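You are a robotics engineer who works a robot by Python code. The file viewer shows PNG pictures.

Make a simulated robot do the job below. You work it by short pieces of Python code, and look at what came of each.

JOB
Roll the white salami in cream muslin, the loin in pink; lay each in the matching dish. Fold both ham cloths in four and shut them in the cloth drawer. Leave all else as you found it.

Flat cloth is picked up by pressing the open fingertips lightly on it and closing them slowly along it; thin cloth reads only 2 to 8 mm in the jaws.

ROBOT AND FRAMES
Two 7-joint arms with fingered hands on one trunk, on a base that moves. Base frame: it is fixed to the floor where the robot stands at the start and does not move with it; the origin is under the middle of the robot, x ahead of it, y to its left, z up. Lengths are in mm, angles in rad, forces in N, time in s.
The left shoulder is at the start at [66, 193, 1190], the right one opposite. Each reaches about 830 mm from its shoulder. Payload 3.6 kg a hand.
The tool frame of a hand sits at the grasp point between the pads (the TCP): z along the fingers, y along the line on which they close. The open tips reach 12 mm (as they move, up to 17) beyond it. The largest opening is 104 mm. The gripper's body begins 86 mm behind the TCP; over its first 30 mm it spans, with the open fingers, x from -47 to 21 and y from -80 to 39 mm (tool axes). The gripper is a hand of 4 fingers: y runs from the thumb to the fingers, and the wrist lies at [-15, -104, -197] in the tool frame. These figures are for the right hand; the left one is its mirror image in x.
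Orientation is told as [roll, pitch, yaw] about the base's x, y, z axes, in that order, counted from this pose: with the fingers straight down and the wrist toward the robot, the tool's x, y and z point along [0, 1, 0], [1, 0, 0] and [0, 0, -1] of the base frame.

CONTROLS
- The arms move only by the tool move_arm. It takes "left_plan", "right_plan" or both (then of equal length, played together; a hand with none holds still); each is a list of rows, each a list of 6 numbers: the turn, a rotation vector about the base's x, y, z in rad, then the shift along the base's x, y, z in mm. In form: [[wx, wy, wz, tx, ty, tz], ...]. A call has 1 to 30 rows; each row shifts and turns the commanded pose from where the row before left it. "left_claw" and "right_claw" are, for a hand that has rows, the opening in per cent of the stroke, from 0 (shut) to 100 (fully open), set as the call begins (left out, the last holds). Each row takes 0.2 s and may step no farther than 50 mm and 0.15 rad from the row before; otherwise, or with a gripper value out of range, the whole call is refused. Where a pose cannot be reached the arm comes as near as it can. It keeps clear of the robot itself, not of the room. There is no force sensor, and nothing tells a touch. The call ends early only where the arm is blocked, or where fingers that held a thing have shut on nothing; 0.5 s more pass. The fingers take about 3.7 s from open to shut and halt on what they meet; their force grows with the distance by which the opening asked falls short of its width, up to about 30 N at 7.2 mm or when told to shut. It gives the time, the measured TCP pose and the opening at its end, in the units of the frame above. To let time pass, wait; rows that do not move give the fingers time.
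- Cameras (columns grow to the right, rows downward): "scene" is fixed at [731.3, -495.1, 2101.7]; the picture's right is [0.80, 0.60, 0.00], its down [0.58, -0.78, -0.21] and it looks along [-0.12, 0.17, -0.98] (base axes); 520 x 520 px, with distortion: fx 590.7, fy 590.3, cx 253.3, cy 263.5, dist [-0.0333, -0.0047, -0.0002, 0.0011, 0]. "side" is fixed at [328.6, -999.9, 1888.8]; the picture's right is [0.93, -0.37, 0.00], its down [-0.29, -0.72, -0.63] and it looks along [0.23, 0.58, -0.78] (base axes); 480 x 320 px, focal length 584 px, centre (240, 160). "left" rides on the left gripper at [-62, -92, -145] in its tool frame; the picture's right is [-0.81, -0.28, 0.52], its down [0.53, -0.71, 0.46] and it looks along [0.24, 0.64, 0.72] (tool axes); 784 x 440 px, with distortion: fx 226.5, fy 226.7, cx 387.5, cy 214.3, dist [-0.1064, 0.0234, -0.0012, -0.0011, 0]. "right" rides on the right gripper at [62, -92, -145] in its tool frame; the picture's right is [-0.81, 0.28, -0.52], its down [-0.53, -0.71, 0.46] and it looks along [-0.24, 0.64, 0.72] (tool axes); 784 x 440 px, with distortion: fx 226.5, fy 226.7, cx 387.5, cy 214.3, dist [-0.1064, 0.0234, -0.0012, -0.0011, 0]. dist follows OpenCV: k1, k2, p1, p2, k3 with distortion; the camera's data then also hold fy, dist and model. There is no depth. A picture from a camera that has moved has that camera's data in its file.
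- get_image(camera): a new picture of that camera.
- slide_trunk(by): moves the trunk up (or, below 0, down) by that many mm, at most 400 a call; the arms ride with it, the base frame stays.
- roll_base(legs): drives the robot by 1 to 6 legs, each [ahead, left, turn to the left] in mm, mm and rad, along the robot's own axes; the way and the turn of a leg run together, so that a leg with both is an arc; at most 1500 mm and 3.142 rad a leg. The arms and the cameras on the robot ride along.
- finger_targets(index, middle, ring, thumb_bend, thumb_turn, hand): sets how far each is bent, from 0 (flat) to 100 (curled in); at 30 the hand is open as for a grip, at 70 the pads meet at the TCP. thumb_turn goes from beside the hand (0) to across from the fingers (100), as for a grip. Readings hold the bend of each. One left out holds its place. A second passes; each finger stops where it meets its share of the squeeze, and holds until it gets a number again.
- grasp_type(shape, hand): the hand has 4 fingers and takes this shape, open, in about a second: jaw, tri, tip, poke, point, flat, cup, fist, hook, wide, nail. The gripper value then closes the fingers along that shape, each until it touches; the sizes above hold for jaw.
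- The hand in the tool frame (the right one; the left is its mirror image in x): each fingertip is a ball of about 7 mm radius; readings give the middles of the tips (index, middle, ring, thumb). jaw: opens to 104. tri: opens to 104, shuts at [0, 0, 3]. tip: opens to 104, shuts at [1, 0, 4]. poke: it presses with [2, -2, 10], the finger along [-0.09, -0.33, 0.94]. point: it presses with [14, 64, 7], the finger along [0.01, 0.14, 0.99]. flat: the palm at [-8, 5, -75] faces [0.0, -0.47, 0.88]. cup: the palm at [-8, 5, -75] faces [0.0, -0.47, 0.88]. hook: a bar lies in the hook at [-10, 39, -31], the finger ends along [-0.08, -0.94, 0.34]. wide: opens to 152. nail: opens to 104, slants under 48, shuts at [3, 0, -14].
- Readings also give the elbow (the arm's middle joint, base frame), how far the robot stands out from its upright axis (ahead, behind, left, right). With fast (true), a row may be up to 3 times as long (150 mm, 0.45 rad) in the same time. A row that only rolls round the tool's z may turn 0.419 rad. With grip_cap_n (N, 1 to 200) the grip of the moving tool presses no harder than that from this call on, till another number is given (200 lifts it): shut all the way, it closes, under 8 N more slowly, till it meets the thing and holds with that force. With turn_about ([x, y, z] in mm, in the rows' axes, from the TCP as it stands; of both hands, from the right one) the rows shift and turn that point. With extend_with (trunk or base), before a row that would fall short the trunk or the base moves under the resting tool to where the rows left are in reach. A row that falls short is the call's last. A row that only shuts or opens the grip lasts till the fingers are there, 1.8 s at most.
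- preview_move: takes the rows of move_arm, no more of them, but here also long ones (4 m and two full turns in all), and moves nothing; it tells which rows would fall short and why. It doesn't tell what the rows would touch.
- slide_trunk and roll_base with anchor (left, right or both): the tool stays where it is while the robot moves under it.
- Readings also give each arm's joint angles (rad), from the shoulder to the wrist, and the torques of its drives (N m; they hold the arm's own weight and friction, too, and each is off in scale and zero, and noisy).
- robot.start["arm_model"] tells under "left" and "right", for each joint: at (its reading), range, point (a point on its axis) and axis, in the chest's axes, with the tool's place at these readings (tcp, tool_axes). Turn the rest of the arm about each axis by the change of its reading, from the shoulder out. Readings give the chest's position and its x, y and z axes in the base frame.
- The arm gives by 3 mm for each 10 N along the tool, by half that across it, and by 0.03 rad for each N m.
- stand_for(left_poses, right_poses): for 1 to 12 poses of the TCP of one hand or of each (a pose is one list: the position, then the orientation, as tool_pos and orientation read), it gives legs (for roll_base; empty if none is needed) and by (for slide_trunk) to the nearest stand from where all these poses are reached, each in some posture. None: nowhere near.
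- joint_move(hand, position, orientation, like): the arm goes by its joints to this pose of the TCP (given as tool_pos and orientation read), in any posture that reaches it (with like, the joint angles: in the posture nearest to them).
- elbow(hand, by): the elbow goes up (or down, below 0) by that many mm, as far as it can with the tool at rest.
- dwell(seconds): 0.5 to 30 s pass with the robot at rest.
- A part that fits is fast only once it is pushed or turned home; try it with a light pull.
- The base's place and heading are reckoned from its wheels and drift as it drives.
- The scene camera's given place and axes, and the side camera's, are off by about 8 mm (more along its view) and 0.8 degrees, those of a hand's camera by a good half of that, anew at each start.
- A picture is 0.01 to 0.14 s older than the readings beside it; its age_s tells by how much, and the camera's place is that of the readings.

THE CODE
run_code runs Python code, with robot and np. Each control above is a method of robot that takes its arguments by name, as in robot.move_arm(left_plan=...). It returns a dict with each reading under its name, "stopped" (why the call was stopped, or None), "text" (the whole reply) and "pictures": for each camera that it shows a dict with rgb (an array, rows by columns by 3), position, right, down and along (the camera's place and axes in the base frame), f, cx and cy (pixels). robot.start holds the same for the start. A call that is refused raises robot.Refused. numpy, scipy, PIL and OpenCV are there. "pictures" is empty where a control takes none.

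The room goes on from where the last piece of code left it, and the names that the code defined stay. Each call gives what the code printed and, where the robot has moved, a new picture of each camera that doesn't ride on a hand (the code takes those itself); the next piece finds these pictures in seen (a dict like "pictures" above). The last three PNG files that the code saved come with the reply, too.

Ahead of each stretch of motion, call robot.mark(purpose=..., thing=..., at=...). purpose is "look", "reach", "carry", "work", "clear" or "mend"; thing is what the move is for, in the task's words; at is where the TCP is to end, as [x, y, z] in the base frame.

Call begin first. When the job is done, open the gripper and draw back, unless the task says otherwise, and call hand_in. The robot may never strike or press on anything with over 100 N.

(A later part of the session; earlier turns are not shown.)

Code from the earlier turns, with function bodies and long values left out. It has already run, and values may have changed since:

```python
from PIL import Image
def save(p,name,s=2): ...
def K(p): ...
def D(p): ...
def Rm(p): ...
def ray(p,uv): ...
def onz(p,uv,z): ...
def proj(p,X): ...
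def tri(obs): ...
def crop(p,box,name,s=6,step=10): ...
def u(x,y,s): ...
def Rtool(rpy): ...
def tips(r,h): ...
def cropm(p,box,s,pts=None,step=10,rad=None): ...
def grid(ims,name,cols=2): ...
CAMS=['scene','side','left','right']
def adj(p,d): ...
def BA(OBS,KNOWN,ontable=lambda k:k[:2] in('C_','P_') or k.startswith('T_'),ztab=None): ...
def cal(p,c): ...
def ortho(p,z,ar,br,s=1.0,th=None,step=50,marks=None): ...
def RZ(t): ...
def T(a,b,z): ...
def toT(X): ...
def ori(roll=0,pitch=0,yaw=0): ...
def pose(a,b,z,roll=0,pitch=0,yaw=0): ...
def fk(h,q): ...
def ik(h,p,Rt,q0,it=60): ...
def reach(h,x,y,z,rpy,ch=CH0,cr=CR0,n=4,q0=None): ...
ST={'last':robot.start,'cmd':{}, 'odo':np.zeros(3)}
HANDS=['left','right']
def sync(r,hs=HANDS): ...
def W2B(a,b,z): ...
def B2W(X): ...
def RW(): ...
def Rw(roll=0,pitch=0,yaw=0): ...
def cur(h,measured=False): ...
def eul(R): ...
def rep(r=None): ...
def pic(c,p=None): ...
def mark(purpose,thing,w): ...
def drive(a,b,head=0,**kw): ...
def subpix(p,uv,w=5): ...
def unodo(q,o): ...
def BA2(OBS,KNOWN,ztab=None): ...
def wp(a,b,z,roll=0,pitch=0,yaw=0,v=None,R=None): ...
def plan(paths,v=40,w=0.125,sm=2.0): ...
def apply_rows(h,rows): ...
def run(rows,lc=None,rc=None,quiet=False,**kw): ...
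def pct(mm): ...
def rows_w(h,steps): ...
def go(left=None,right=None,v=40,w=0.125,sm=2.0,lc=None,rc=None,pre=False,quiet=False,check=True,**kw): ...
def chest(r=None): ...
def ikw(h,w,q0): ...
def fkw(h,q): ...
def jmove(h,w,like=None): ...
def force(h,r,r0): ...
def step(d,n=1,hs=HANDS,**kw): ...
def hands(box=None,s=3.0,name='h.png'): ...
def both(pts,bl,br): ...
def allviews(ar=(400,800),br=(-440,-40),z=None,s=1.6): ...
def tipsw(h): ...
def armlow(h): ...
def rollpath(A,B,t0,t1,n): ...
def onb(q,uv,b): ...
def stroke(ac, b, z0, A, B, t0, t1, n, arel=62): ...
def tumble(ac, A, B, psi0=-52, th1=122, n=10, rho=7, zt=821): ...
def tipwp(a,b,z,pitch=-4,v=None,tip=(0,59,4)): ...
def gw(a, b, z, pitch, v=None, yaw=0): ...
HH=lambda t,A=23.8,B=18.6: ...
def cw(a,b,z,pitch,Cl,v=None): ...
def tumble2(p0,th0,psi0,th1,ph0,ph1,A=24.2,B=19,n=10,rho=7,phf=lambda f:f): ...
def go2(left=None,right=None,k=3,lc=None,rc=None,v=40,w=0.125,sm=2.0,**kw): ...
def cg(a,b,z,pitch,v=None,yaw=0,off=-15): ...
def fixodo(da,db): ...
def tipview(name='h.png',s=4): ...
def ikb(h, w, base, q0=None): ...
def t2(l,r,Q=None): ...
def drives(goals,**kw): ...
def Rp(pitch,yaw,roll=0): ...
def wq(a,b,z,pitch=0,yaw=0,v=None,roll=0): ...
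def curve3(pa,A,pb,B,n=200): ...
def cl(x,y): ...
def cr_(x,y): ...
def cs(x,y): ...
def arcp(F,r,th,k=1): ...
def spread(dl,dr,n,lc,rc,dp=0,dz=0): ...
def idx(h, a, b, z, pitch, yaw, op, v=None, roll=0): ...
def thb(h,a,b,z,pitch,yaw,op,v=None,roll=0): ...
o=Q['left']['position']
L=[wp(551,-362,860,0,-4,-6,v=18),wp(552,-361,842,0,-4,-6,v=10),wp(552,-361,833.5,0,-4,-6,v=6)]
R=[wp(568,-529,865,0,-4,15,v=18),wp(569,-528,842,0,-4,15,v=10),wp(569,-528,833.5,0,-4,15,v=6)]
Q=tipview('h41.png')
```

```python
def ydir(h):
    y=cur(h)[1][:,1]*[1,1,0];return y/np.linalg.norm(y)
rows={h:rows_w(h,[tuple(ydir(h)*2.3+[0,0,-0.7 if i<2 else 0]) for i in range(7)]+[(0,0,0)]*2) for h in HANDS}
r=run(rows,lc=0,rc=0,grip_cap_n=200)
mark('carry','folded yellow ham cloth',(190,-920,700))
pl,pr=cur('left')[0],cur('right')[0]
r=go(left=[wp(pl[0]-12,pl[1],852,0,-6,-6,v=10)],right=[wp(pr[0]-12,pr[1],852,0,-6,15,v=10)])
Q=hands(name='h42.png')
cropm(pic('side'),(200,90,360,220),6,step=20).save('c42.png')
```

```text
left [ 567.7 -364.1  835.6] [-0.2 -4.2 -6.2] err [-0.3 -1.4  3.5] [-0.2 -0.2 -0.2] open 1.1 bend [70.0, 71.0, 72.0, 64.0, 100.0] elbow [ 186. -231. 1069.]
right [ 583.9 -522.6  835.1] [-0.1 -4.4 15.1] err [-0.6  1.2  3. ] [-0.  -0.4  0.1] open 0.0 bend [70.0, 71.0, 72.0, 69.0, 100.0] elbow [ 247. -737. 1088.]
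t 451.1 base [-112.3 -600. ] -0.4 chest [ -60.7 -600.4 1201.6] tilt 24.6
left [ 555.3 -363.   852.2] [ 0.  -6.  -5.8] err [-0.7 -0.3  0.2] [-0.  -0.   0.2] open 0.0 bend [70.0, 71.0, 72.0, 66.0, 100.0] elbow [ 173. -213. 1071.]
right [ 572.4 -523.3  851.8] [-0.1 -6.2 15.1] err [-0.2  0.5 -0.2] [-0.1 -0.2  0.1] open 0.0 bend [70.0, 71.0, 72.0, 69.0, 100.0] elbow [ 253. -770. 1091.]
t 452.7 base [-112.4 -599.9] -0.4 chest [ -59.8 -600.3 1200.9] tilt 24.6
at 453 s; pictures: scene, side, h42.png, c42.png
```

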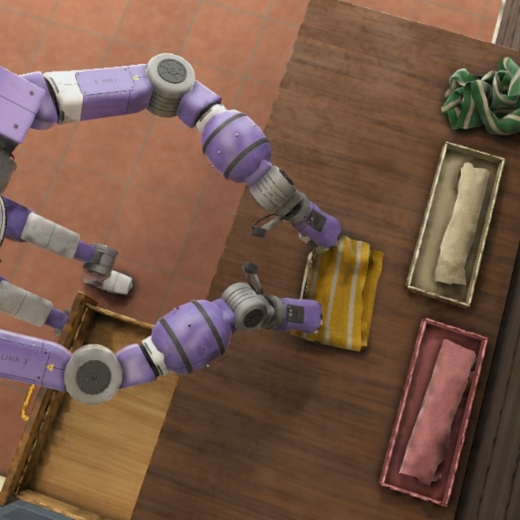

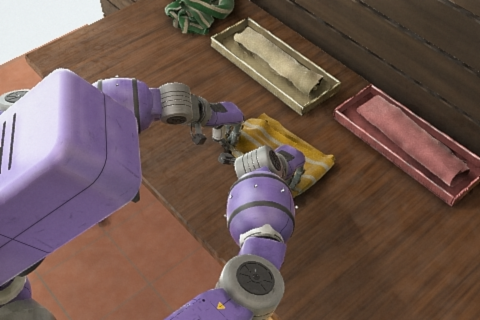

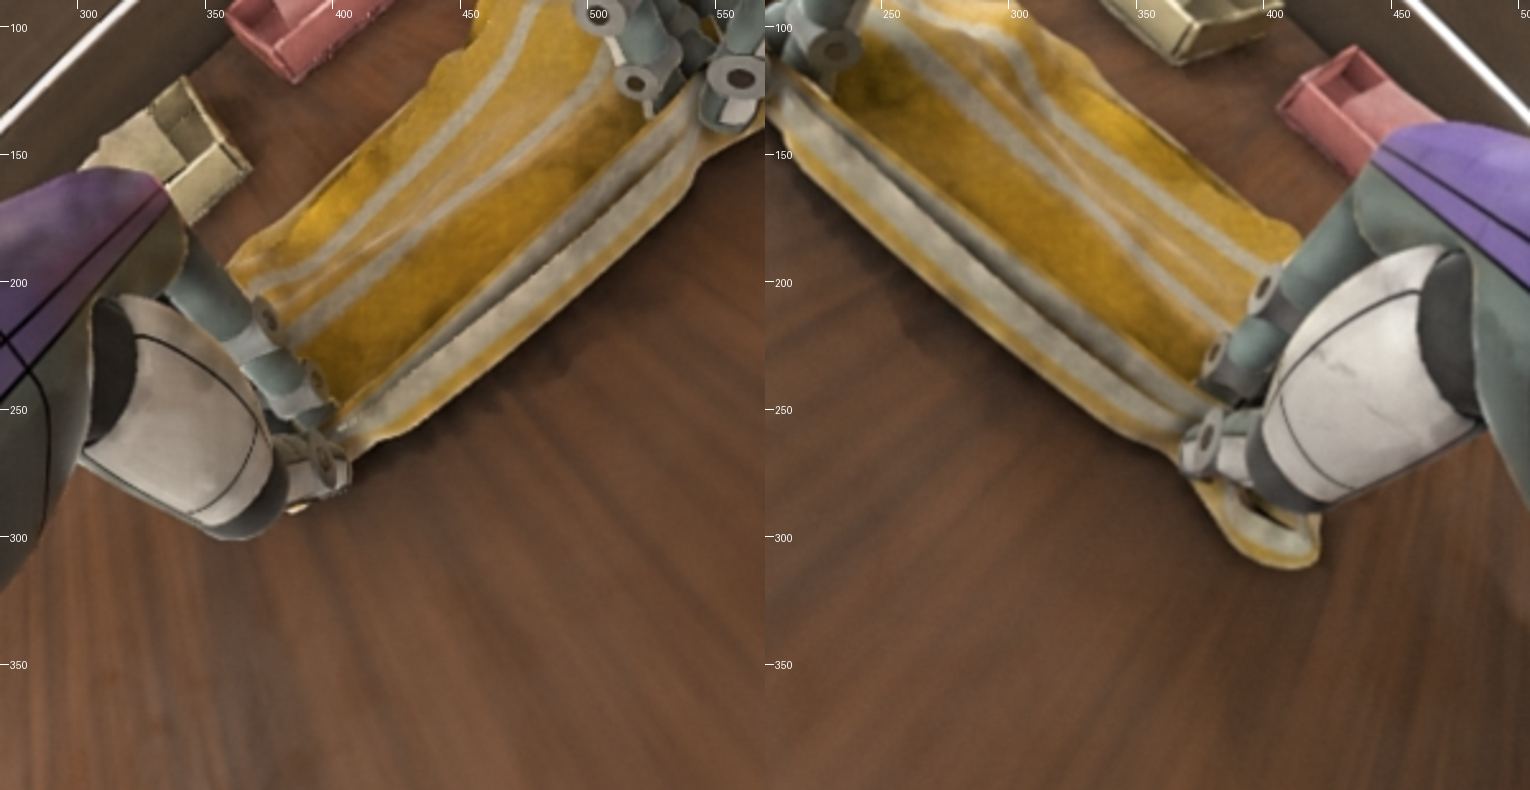

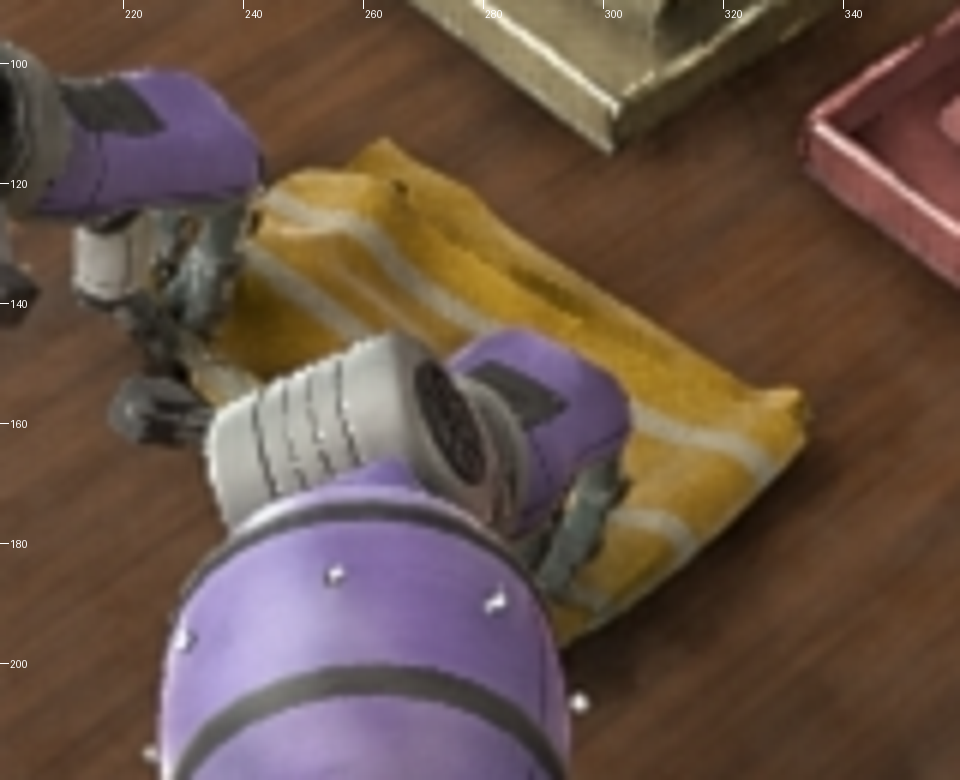

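```python
for base in [(-250,-700,0),(-230,-700,0)]:
    ql=ST['last']['left_joint angles'];qr=ST['last']['right_joint angles']
    for a,z,p in [(385,845,-6),(285,790,-12),(235,712,-10),(185,698,-5)]:
        ql,e1,_,P1_=ikb('left',wp(a,-753,z,0,p,-10),base,ql);qr,e2,_,P2_=ikb('right',wp(a,-914,z,0,p,10),base,qr)
        print(base,a,z,round(e1,1),ql.round(2),round(e2,1),qr.round(2),P2_[3].round())
r=go(left=[wp(545,-420,846,0,-6,-7),wp(520,-653,846,0,-6,-11)],right=[wp(558,-581,846,0,-6,14),wp(522,-815,846,0,-6,10)],v=25)
Q=hands(name='h43.png')
```

```text
(-250, -700, 0) 385 845 0.0 [ 1.5  0.2 -1.3  1.3  0.4 -1.1  1. ] 0.0 [ 1.6  0.8 -1.5  1.5  0.8 -0.7  0.8] [   34. -1107.  1107.]
(-250, -700, 0) 285 790 0.0 [ 1.3  0.3 -1.4  1.6  0.  -1.2  1.3] 0.0 [ 1.3  1.  -1.5  1.9  0.2 -0.7  1.3] [  -36. -1146.  1077.]
(-250, -700, 0) 235 712 0.2 [ 1.1  0.3 -1.5  1.6 -0.1 -1.2  1.4] 0.2 [ 1.1  1.  -1.5  1.8 -0.1 -0.7  1.5] [  -56. -1139.  1043.]
(-250, -700, 0) 185 698 0.0 [ 1.1  0.3 -1.5  1.7 -0.1 -1.2  1.4] 0.0 [ 1.1  1.1 -1.5  1.9 -0.1 -0.7  1.4] [  -70. -1147.  1046.]
(-230, -700, 0) 385 845 0.0 [ 1.5  0.2 -1.3  1.4  0.4 -1.2  1. ] 0.0 [ 1.6  0.9 -1.5  1.6  0.7 -0.7  0.9] [   42. -1118.  1109.]
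(-230, -700, 0) 285 790 0.0 [ 1.2  0.3 -1.4  1.7  0.  -1.3  1.3] 0.0 [ 1.3  1.1 -1.5  1.9  0.1 -0.7  1.3] [  -26. -1153.  1080.]
(-230, -700, 0) 235 712 0.2 [ 1.1  0.3 -1.5  1.6 -0.1 -1.2  1.4] 0.2 [ 1.1  1.  -1.5  1.9 -0.1 -0.7  1.5] [  -45. -1145.  1046.]
(-230, -700, 0) 185 698 0.0 [ 1.1  0.3 -1.5  1.7 -0.1 -1.3  1.4] 0.0 [ 1.1  1.1 -1.5  1.9 -0.1 -0.8  1.5] [  -58. -1153.  1049.]
left [ 519.9 -653.6  846.3] [  0.2  -6.2 -10.8] err [-0.1 -0.6  0.3] [ 0.1 -0.2  0.3] open 0.0 bend [70.0, 71.0, 72.0, 66.0, 100.0] elbow [ 231. -381. 1041.]
right [ 522.2 -814.7  846.5] [-0.1 -6.2 10. ] err [0.2 0.3 0.5] [-0.1 -0.2  0. ] open 0.0 bend [69.0, 71.0, 72.0, 69.0, 100.0] elbow [  168. -1007.  1103.]
t 456.0 base [-112.4 -599.9] -0.4 chest [ -59.7 -600.2 1201.1] tilt 24.6
at 456 s; pictures: scene, side, h43.png
```

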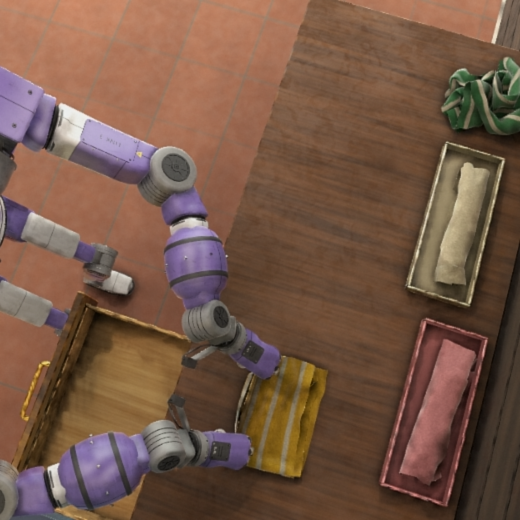

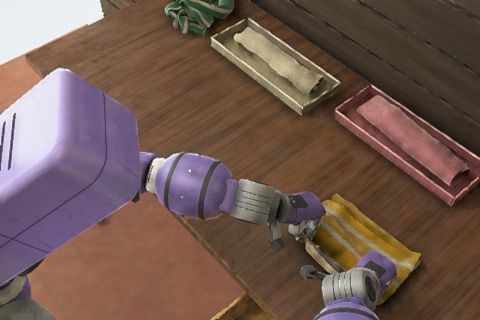

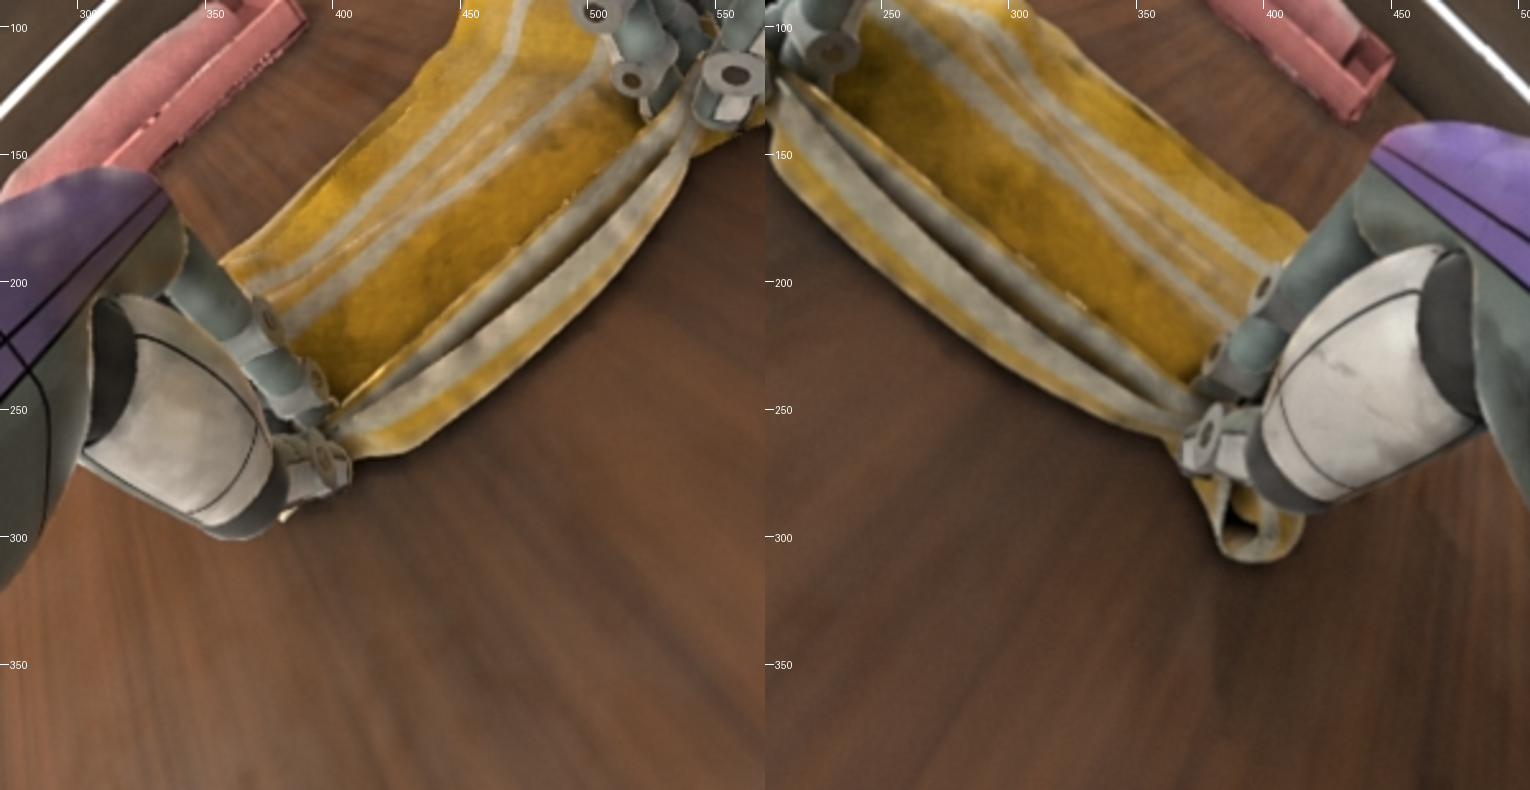

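```python
drive(-240,-672,0)
Q={c:pic(c) for c in CAMS}
hands(name='h44.png')
grid([ortho(Q['scene'],760,(40,600),(-1120,-600),1.5),ortho(Q['left'],760,(40,600),(-1120,-600),1.5)],'a44.png')
```

```text
left [ 393.8 -720.2  846.5] [  0.   -6.  -10.5] err [0. 0. 0.] [0. 0. 0.] open 0.0 bend [70.0, 71.0, 72.0, 66.0, 100.0] elbow [ 105. -448. 1041.]
right [ 397.4 -881.7  846.7] [-0.1 -6.2 10.3] err [0. 0. 0.] [0. 0. 0.] open 0.0 bend [69.0, 71.0, 72.0, 69.0, 100.0] elbow [   46. -1076.  1103.]
t 457.7 base [-235.2 -671.9] 0.4 chest [-185.8 -671.3 1201.1] tilt 24.5
at 459 s; pictures: scene, side, h44.png, a44.png
```

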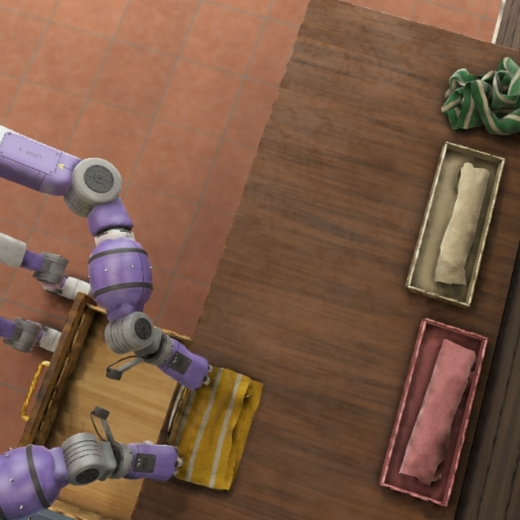

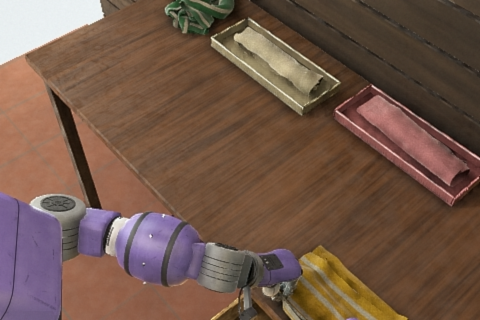

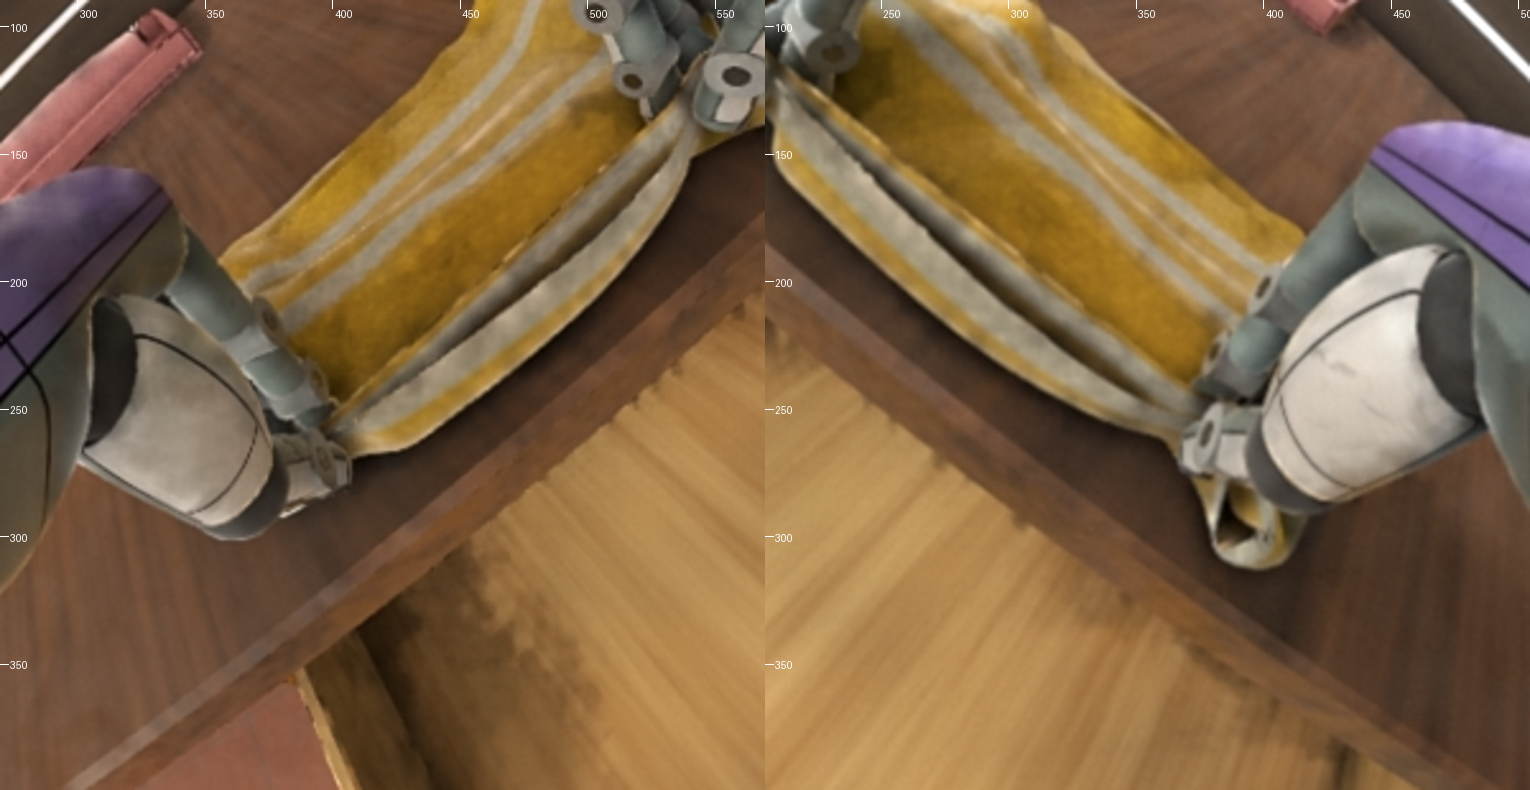

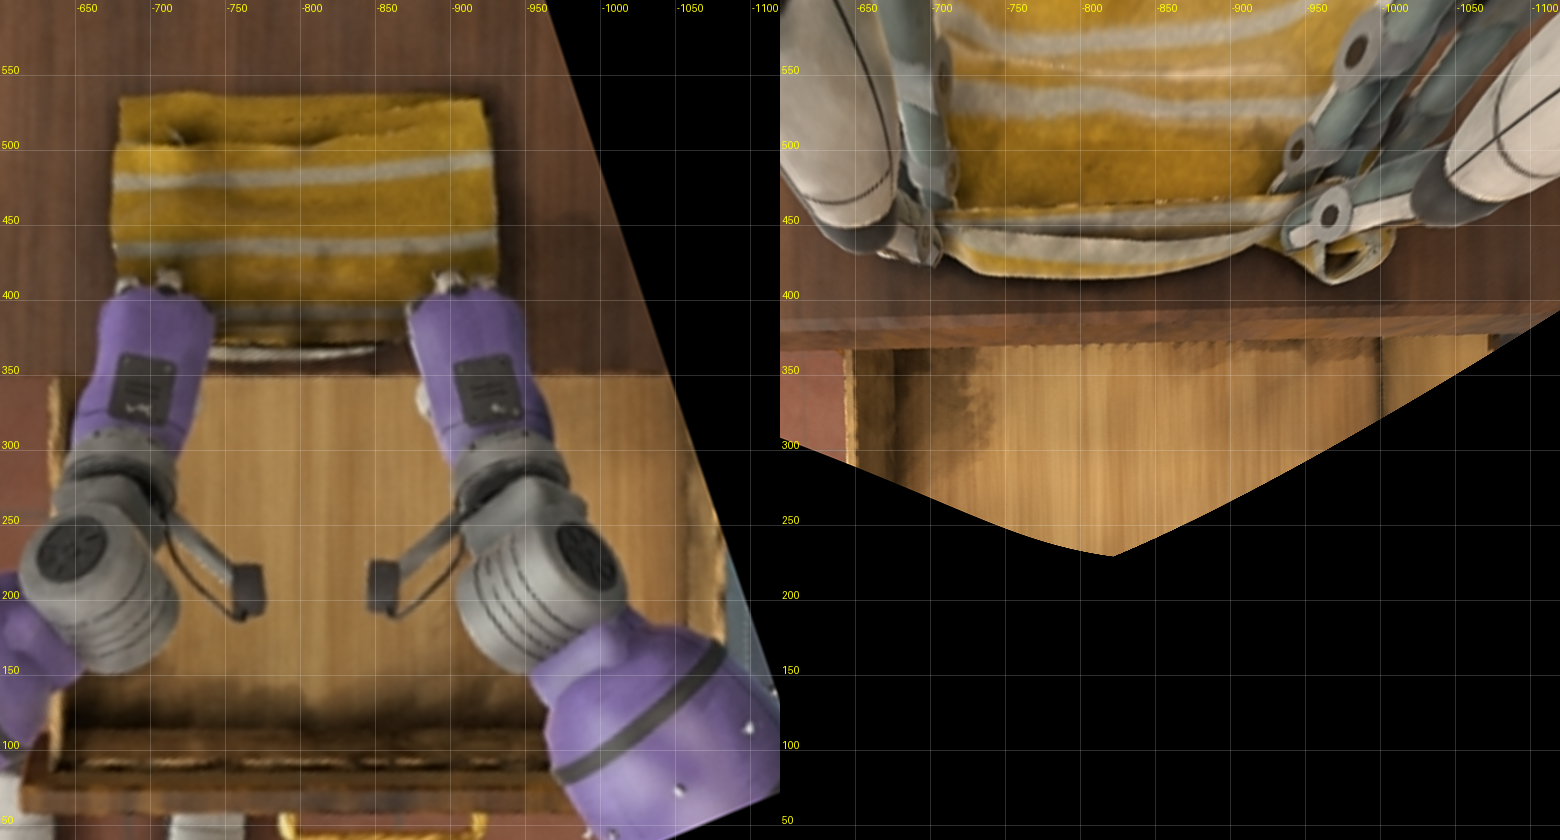

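```python
P=[(335,840,-8),(290,792,-12),(260,747,-12),(238,717,-10),(200,704,-6)]
L=[wp(a,-722-13*min(1,(394-a)/100),z,0,p,-10) for a,z,p in P]
R=[wp(a+2,-883.5-13*min(1,(394-a)/100),z,0,p,10) for a,z,p in P]
r=go(left=L,right=R,v=24)
Q={c:pic(c) for c in CAMS}
hands(name='h45.png')
ortho(Q['scene'],690,(40,420),(-1120,-600),2).save('a45.png')
```

```text
left [ 199.9 -735.5  704.8] [ 0.  -6.1 -9.8] err [-0.1 -0.5  0.8] [-0.  -0.1  0.2] open 0.0 bend [70.0, 71.0, 72.0, 66.0, 100.0] elbow [  13. -423.  943.]
right [ 201.6 -896.3  703.9] [-0.2 -6.1 10.2] err [-0.4  0.2 -0.1] [-0.2 -0.1  0.2] open 0.0 bend [69.0, 71.0, 72.0, 70.0, 100.0] elbow [  -69. -1123.  1047.]
t 464.3 base [-235.7 -672.2] 0.4 chest [-185.9 -671.2 1201.3] tilt 24.5
at 464 s; pictures: scene, side, h45.png, a45.png
```

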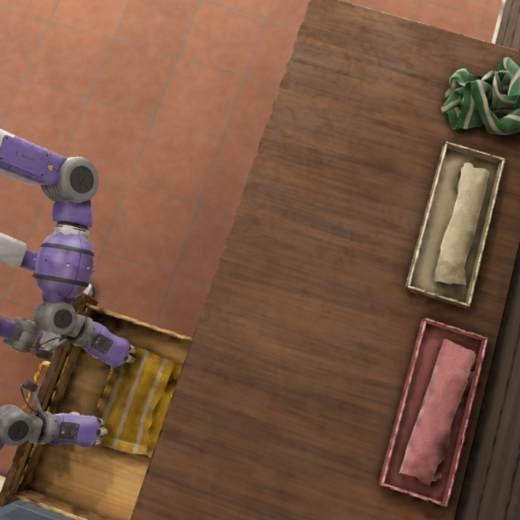

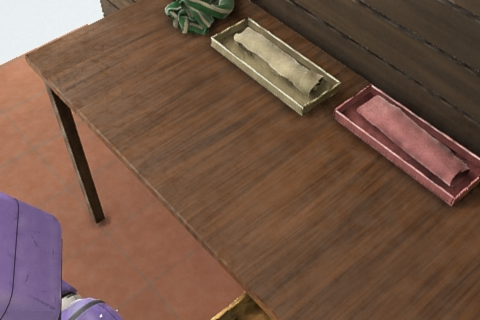

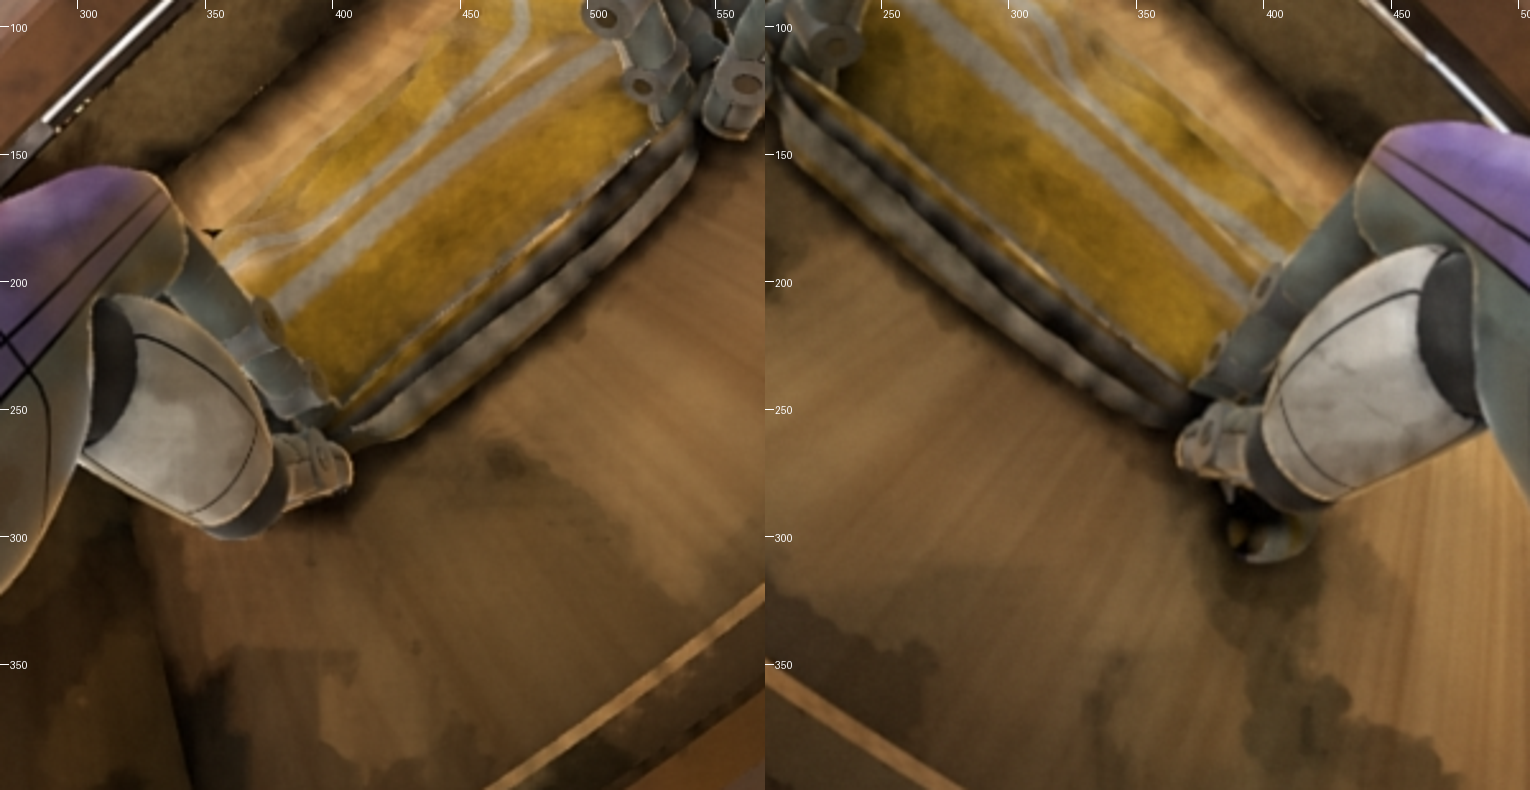

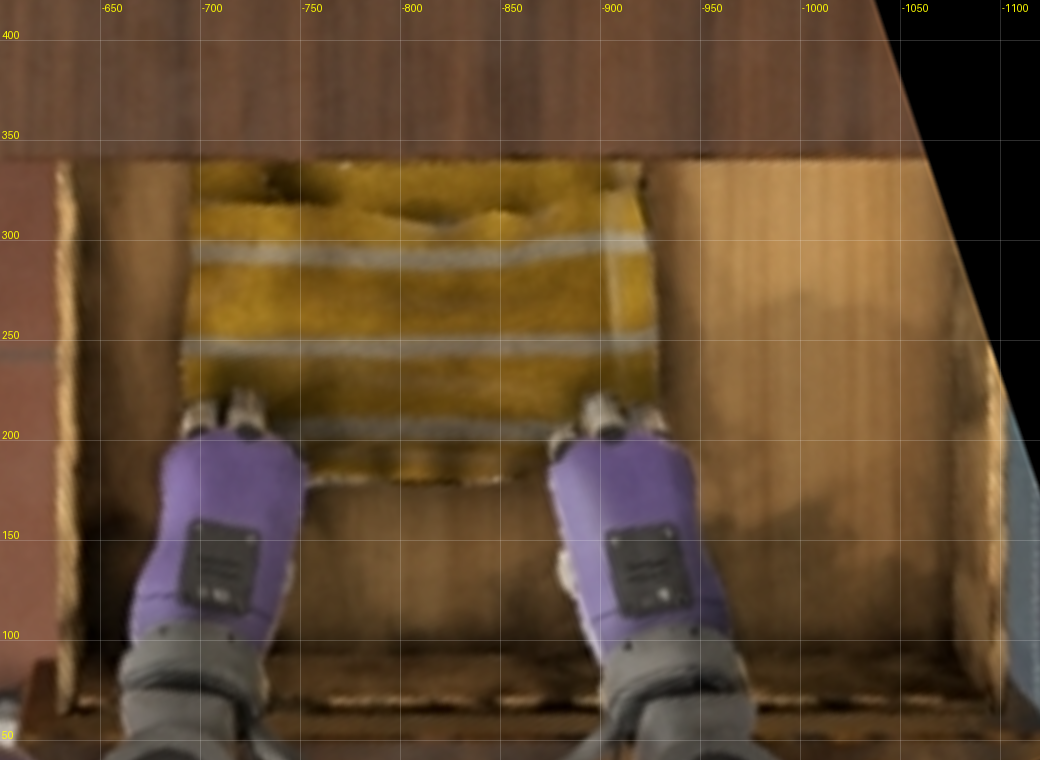

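```python
print([toT(onz(Q['left'],uv,682)).round() for uv in [(345,150),(400,97)]],[toT(onz(Q['right'],uv,682)).round() for uv in [(380,105),(425,150)]])
mark('clear','folded yellow ham cloth',(215,-735,830))
rows={h:rows_w(h,[tuple(-ydir(h)*2.2+[0,0,-0.5 if i<3 else 0.5]) for i in range(7)]) for h in HANDS}
r=run(rows,lc=35,rc=35,quiet=True)
pl,pr=cur('left')[0],cur('right')[0]
L=[wp(pl[0],pl[1],730,0,-5,-10,v=12),wp(205,-725,800,0,-8,-10),wp(240,-690,860,0,-10,-10)]
R=[wp(pr[0],pr[1],730,0,-5,10,v=12),wp(207,-895,800,0,-8,10),wp(245,-880,860,0,-10,10)]
r=go(left=L,right=R,v=35)
Q={c:pic(c) for c in CAMS}
grid([Image.fromarray(Q[c]['rgb']).resize((1176,660),Image.LANCZOS) for c in HANDS],'h46.png',cols=1)
```

```text
[array([ 470., -748.,  682.]), array([ 482., -882.,  682.])] [array([ 452., -777.,  682.]), array([ 440., -879.,  682.])]
left [ 239.8 -689.5  860.1] [  0.  -10.   -9.9] err [-0.2  0.5  0.1] [-0.  -0.   0.1] open 36.7 bend [56.0, 56.0, 56.0, 56.0, 100.0] elbow [  51. -370.  998.]
right [ 245.4 -880.3  859.1] [ 0.  -9.9 10.1] err [ 0.4 -0.3 -0.9] [-0.   0.1  0.1] open 37.8 bend [56.0, 56.0, 56.0, 55.0, 100.0] elbow [  -54. -1143.  1107.]
t 469.0 base [-235.7 -672.2] 0.4 chest [-185.9 -671.3 1201.7] tilt 24.5
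at 469 s; pictures: scene, side, h46.png
```

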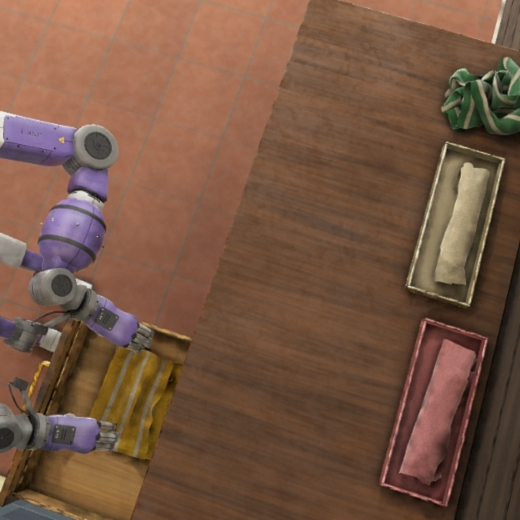

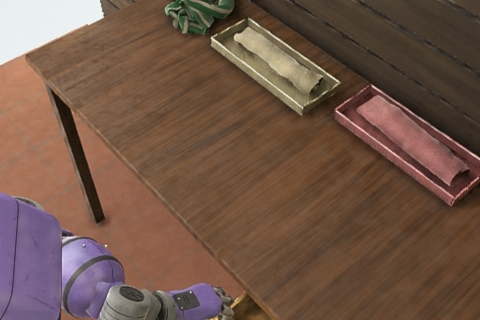

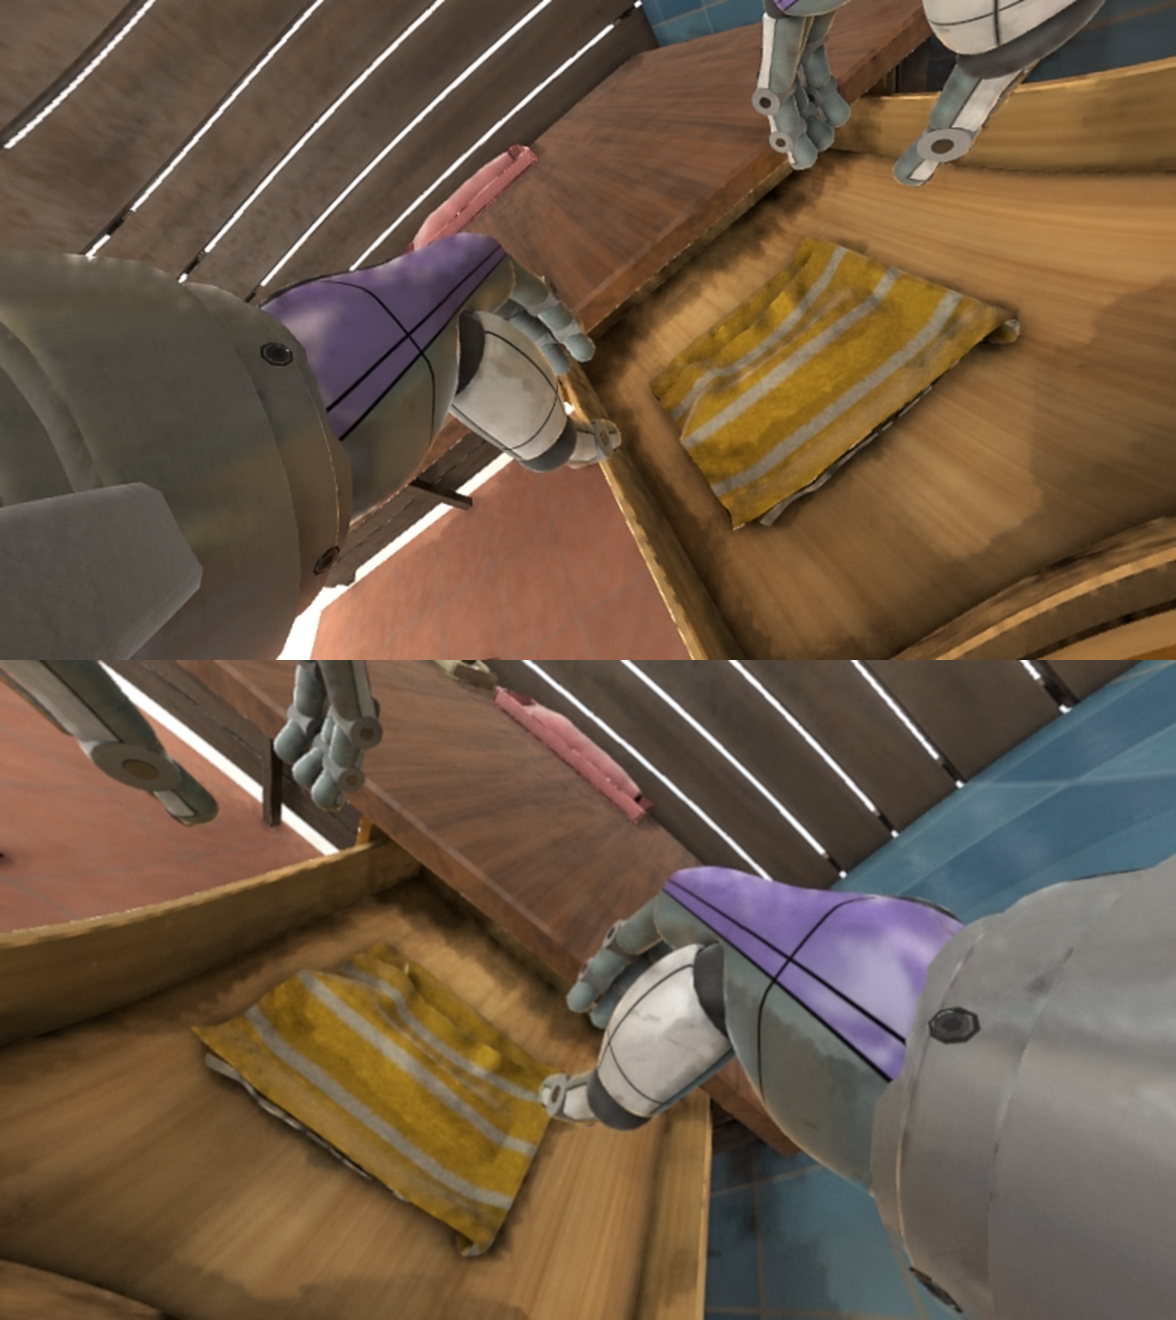

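```python
grid([cropm(Q['scene'],(430,45,520,145),8,step=10),cropm(Q['side'],(155,0,245,45),10,step=10)],'c47.png')
ortho(Q['scene'],835,(680,1000),(-20,300),3).save('a47.png')
```

```text
at 469 s; pictures: c47.png, a47.png
```

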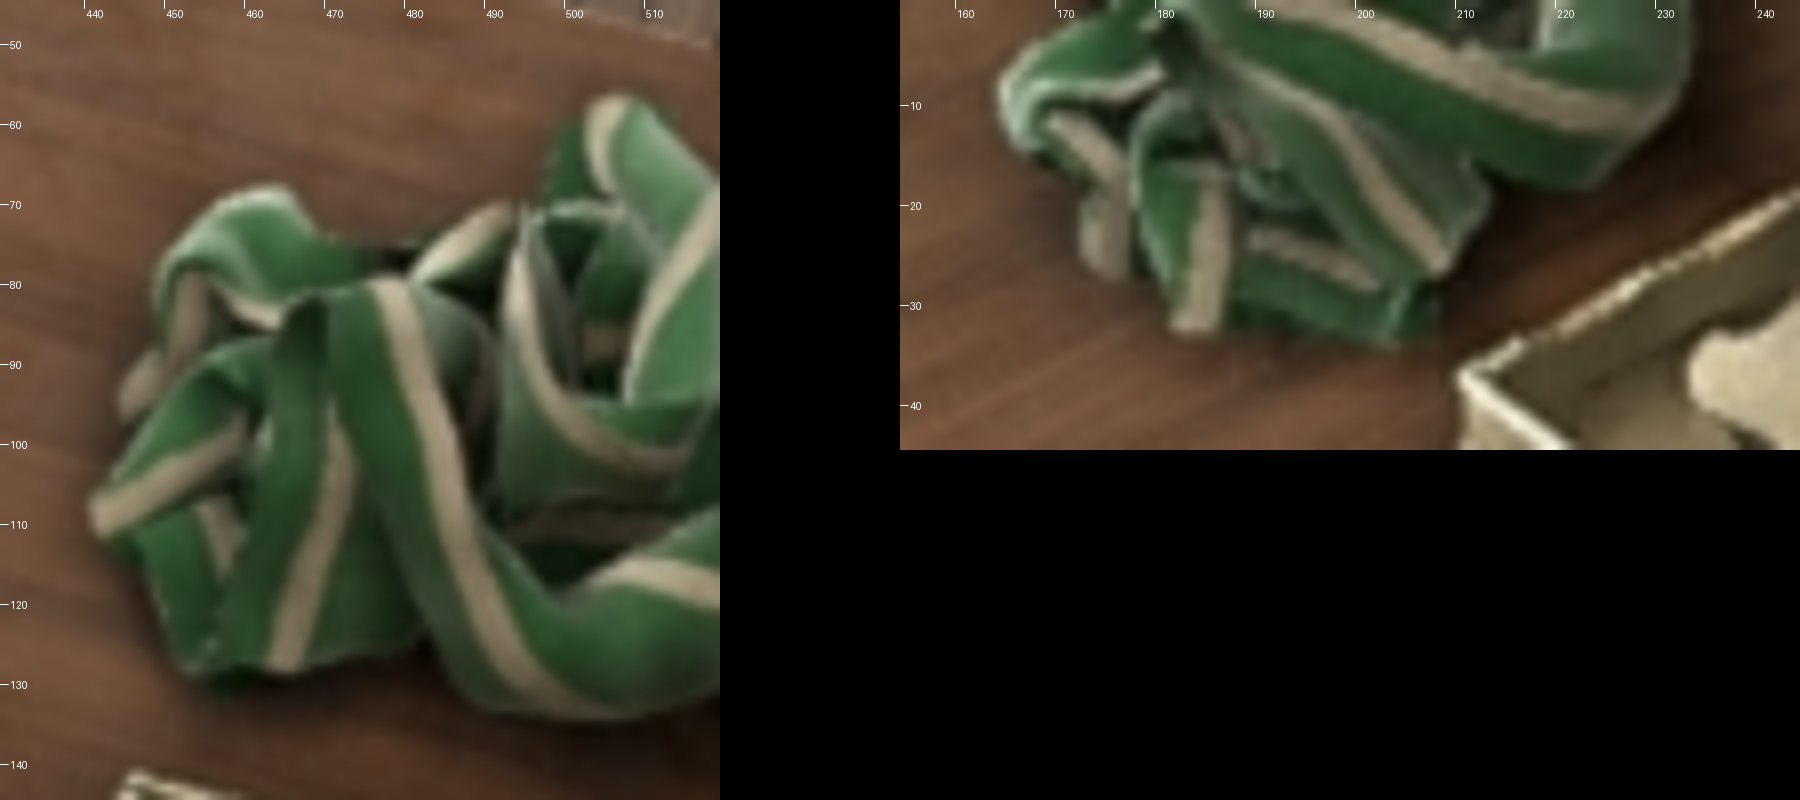

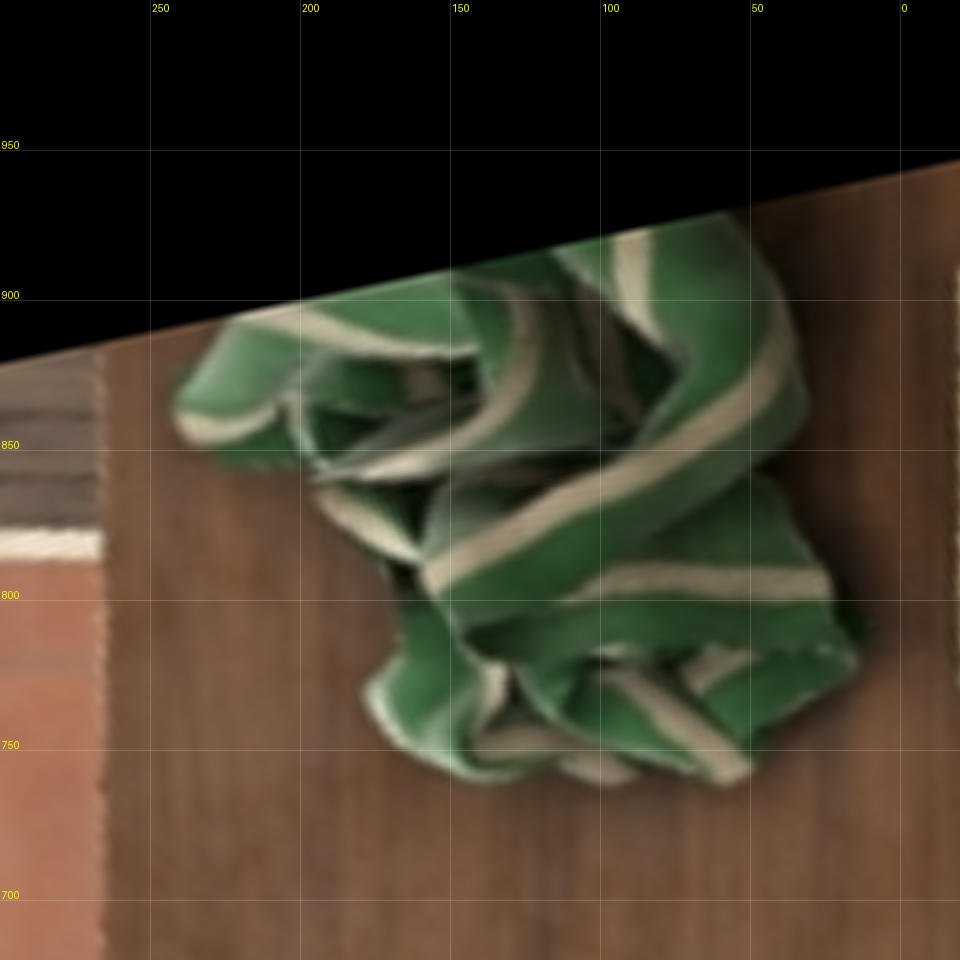

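```python
mark('reach','green ham cloth',(780,0,940))
r=go(left=[wp(345,-475,940,0,-8,-22)],right=[wp(345,-740,940,0,-8,18)],v=45,quiet=True)
drives([(-215,-330,0),(180,60,0)])
Q={c:pic(c) for c in CAMS}
grid([Image.fromarray(Q[c]['rgb']).resize((1176,660),Image.LANCZOS) for c in HANDS],'h48.png',cols=1)
grid([ortho(Q[c],835,(700,1010),(-30,290),2.7) for c in HANDS],'a48.png')
```

```text
STOPPED: stopped in leg 2: the robot was blocked (the scanner: something stands in the base's way); the commanded pose is now the measured one
time: 482.3
left_tool_pos: [646.4, 461.1, 939.9]
left_orientation: [0.0, -0.141, -0.066]
left_opening: 36.7
left_shape: jaw
left_bend: [56.0, 56.0, 56.0, 56.0, 100.0]
left_fingertips: [[-6.5, 25.4, 4.1], [10.7, 25.6, 3.9], [28.2, 26.2, 0.6], [0.2, -26.2, 2.7]]
left_joint angles: [1.506, 0.997, -1.127, 1.847, 0.955, -0.925, 0.504]
left_joint torques: [18.11, 2.23, 5.39, 0.7, -0.08, 0.65, 0.12]
left_elbow: [246.0, 588.0, 1108.0]
right_tool_pos: [729.0, 208.6, 939.2]
right_orientation: [0.0, -0.136, 0.627]
right_opening: 37.8
right_shape: jaw
right_bend: [56.0, 56.0, 56.0, 55.0, 100.0]
right_fing
left [757.8 215.8 939.9] [ -0.   -8.1 -22.6] err [0. 0. 0.] [0. 0. 0.] open 36.7 bend [56.0, 56.0, 56.0, 56.0, 100.0] elbow [ 420.  465. 1108.]
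right [754.7 -49.8 939.2] [ 0.  -7.8 17.1] err [0. 0. 0.] [0. 0. 0.] open 37.8 bend [56.0, 56.0, 56.0, 55.0, 100.0] elbow [ 480. -347. 1105.]
t 482.3 base [176.5  28.2] -0.7 chest [ 224.3   26.9 1201.1] tilt 24.7
at 482 s; pictures: scene, side, h48.png, a48.png
```

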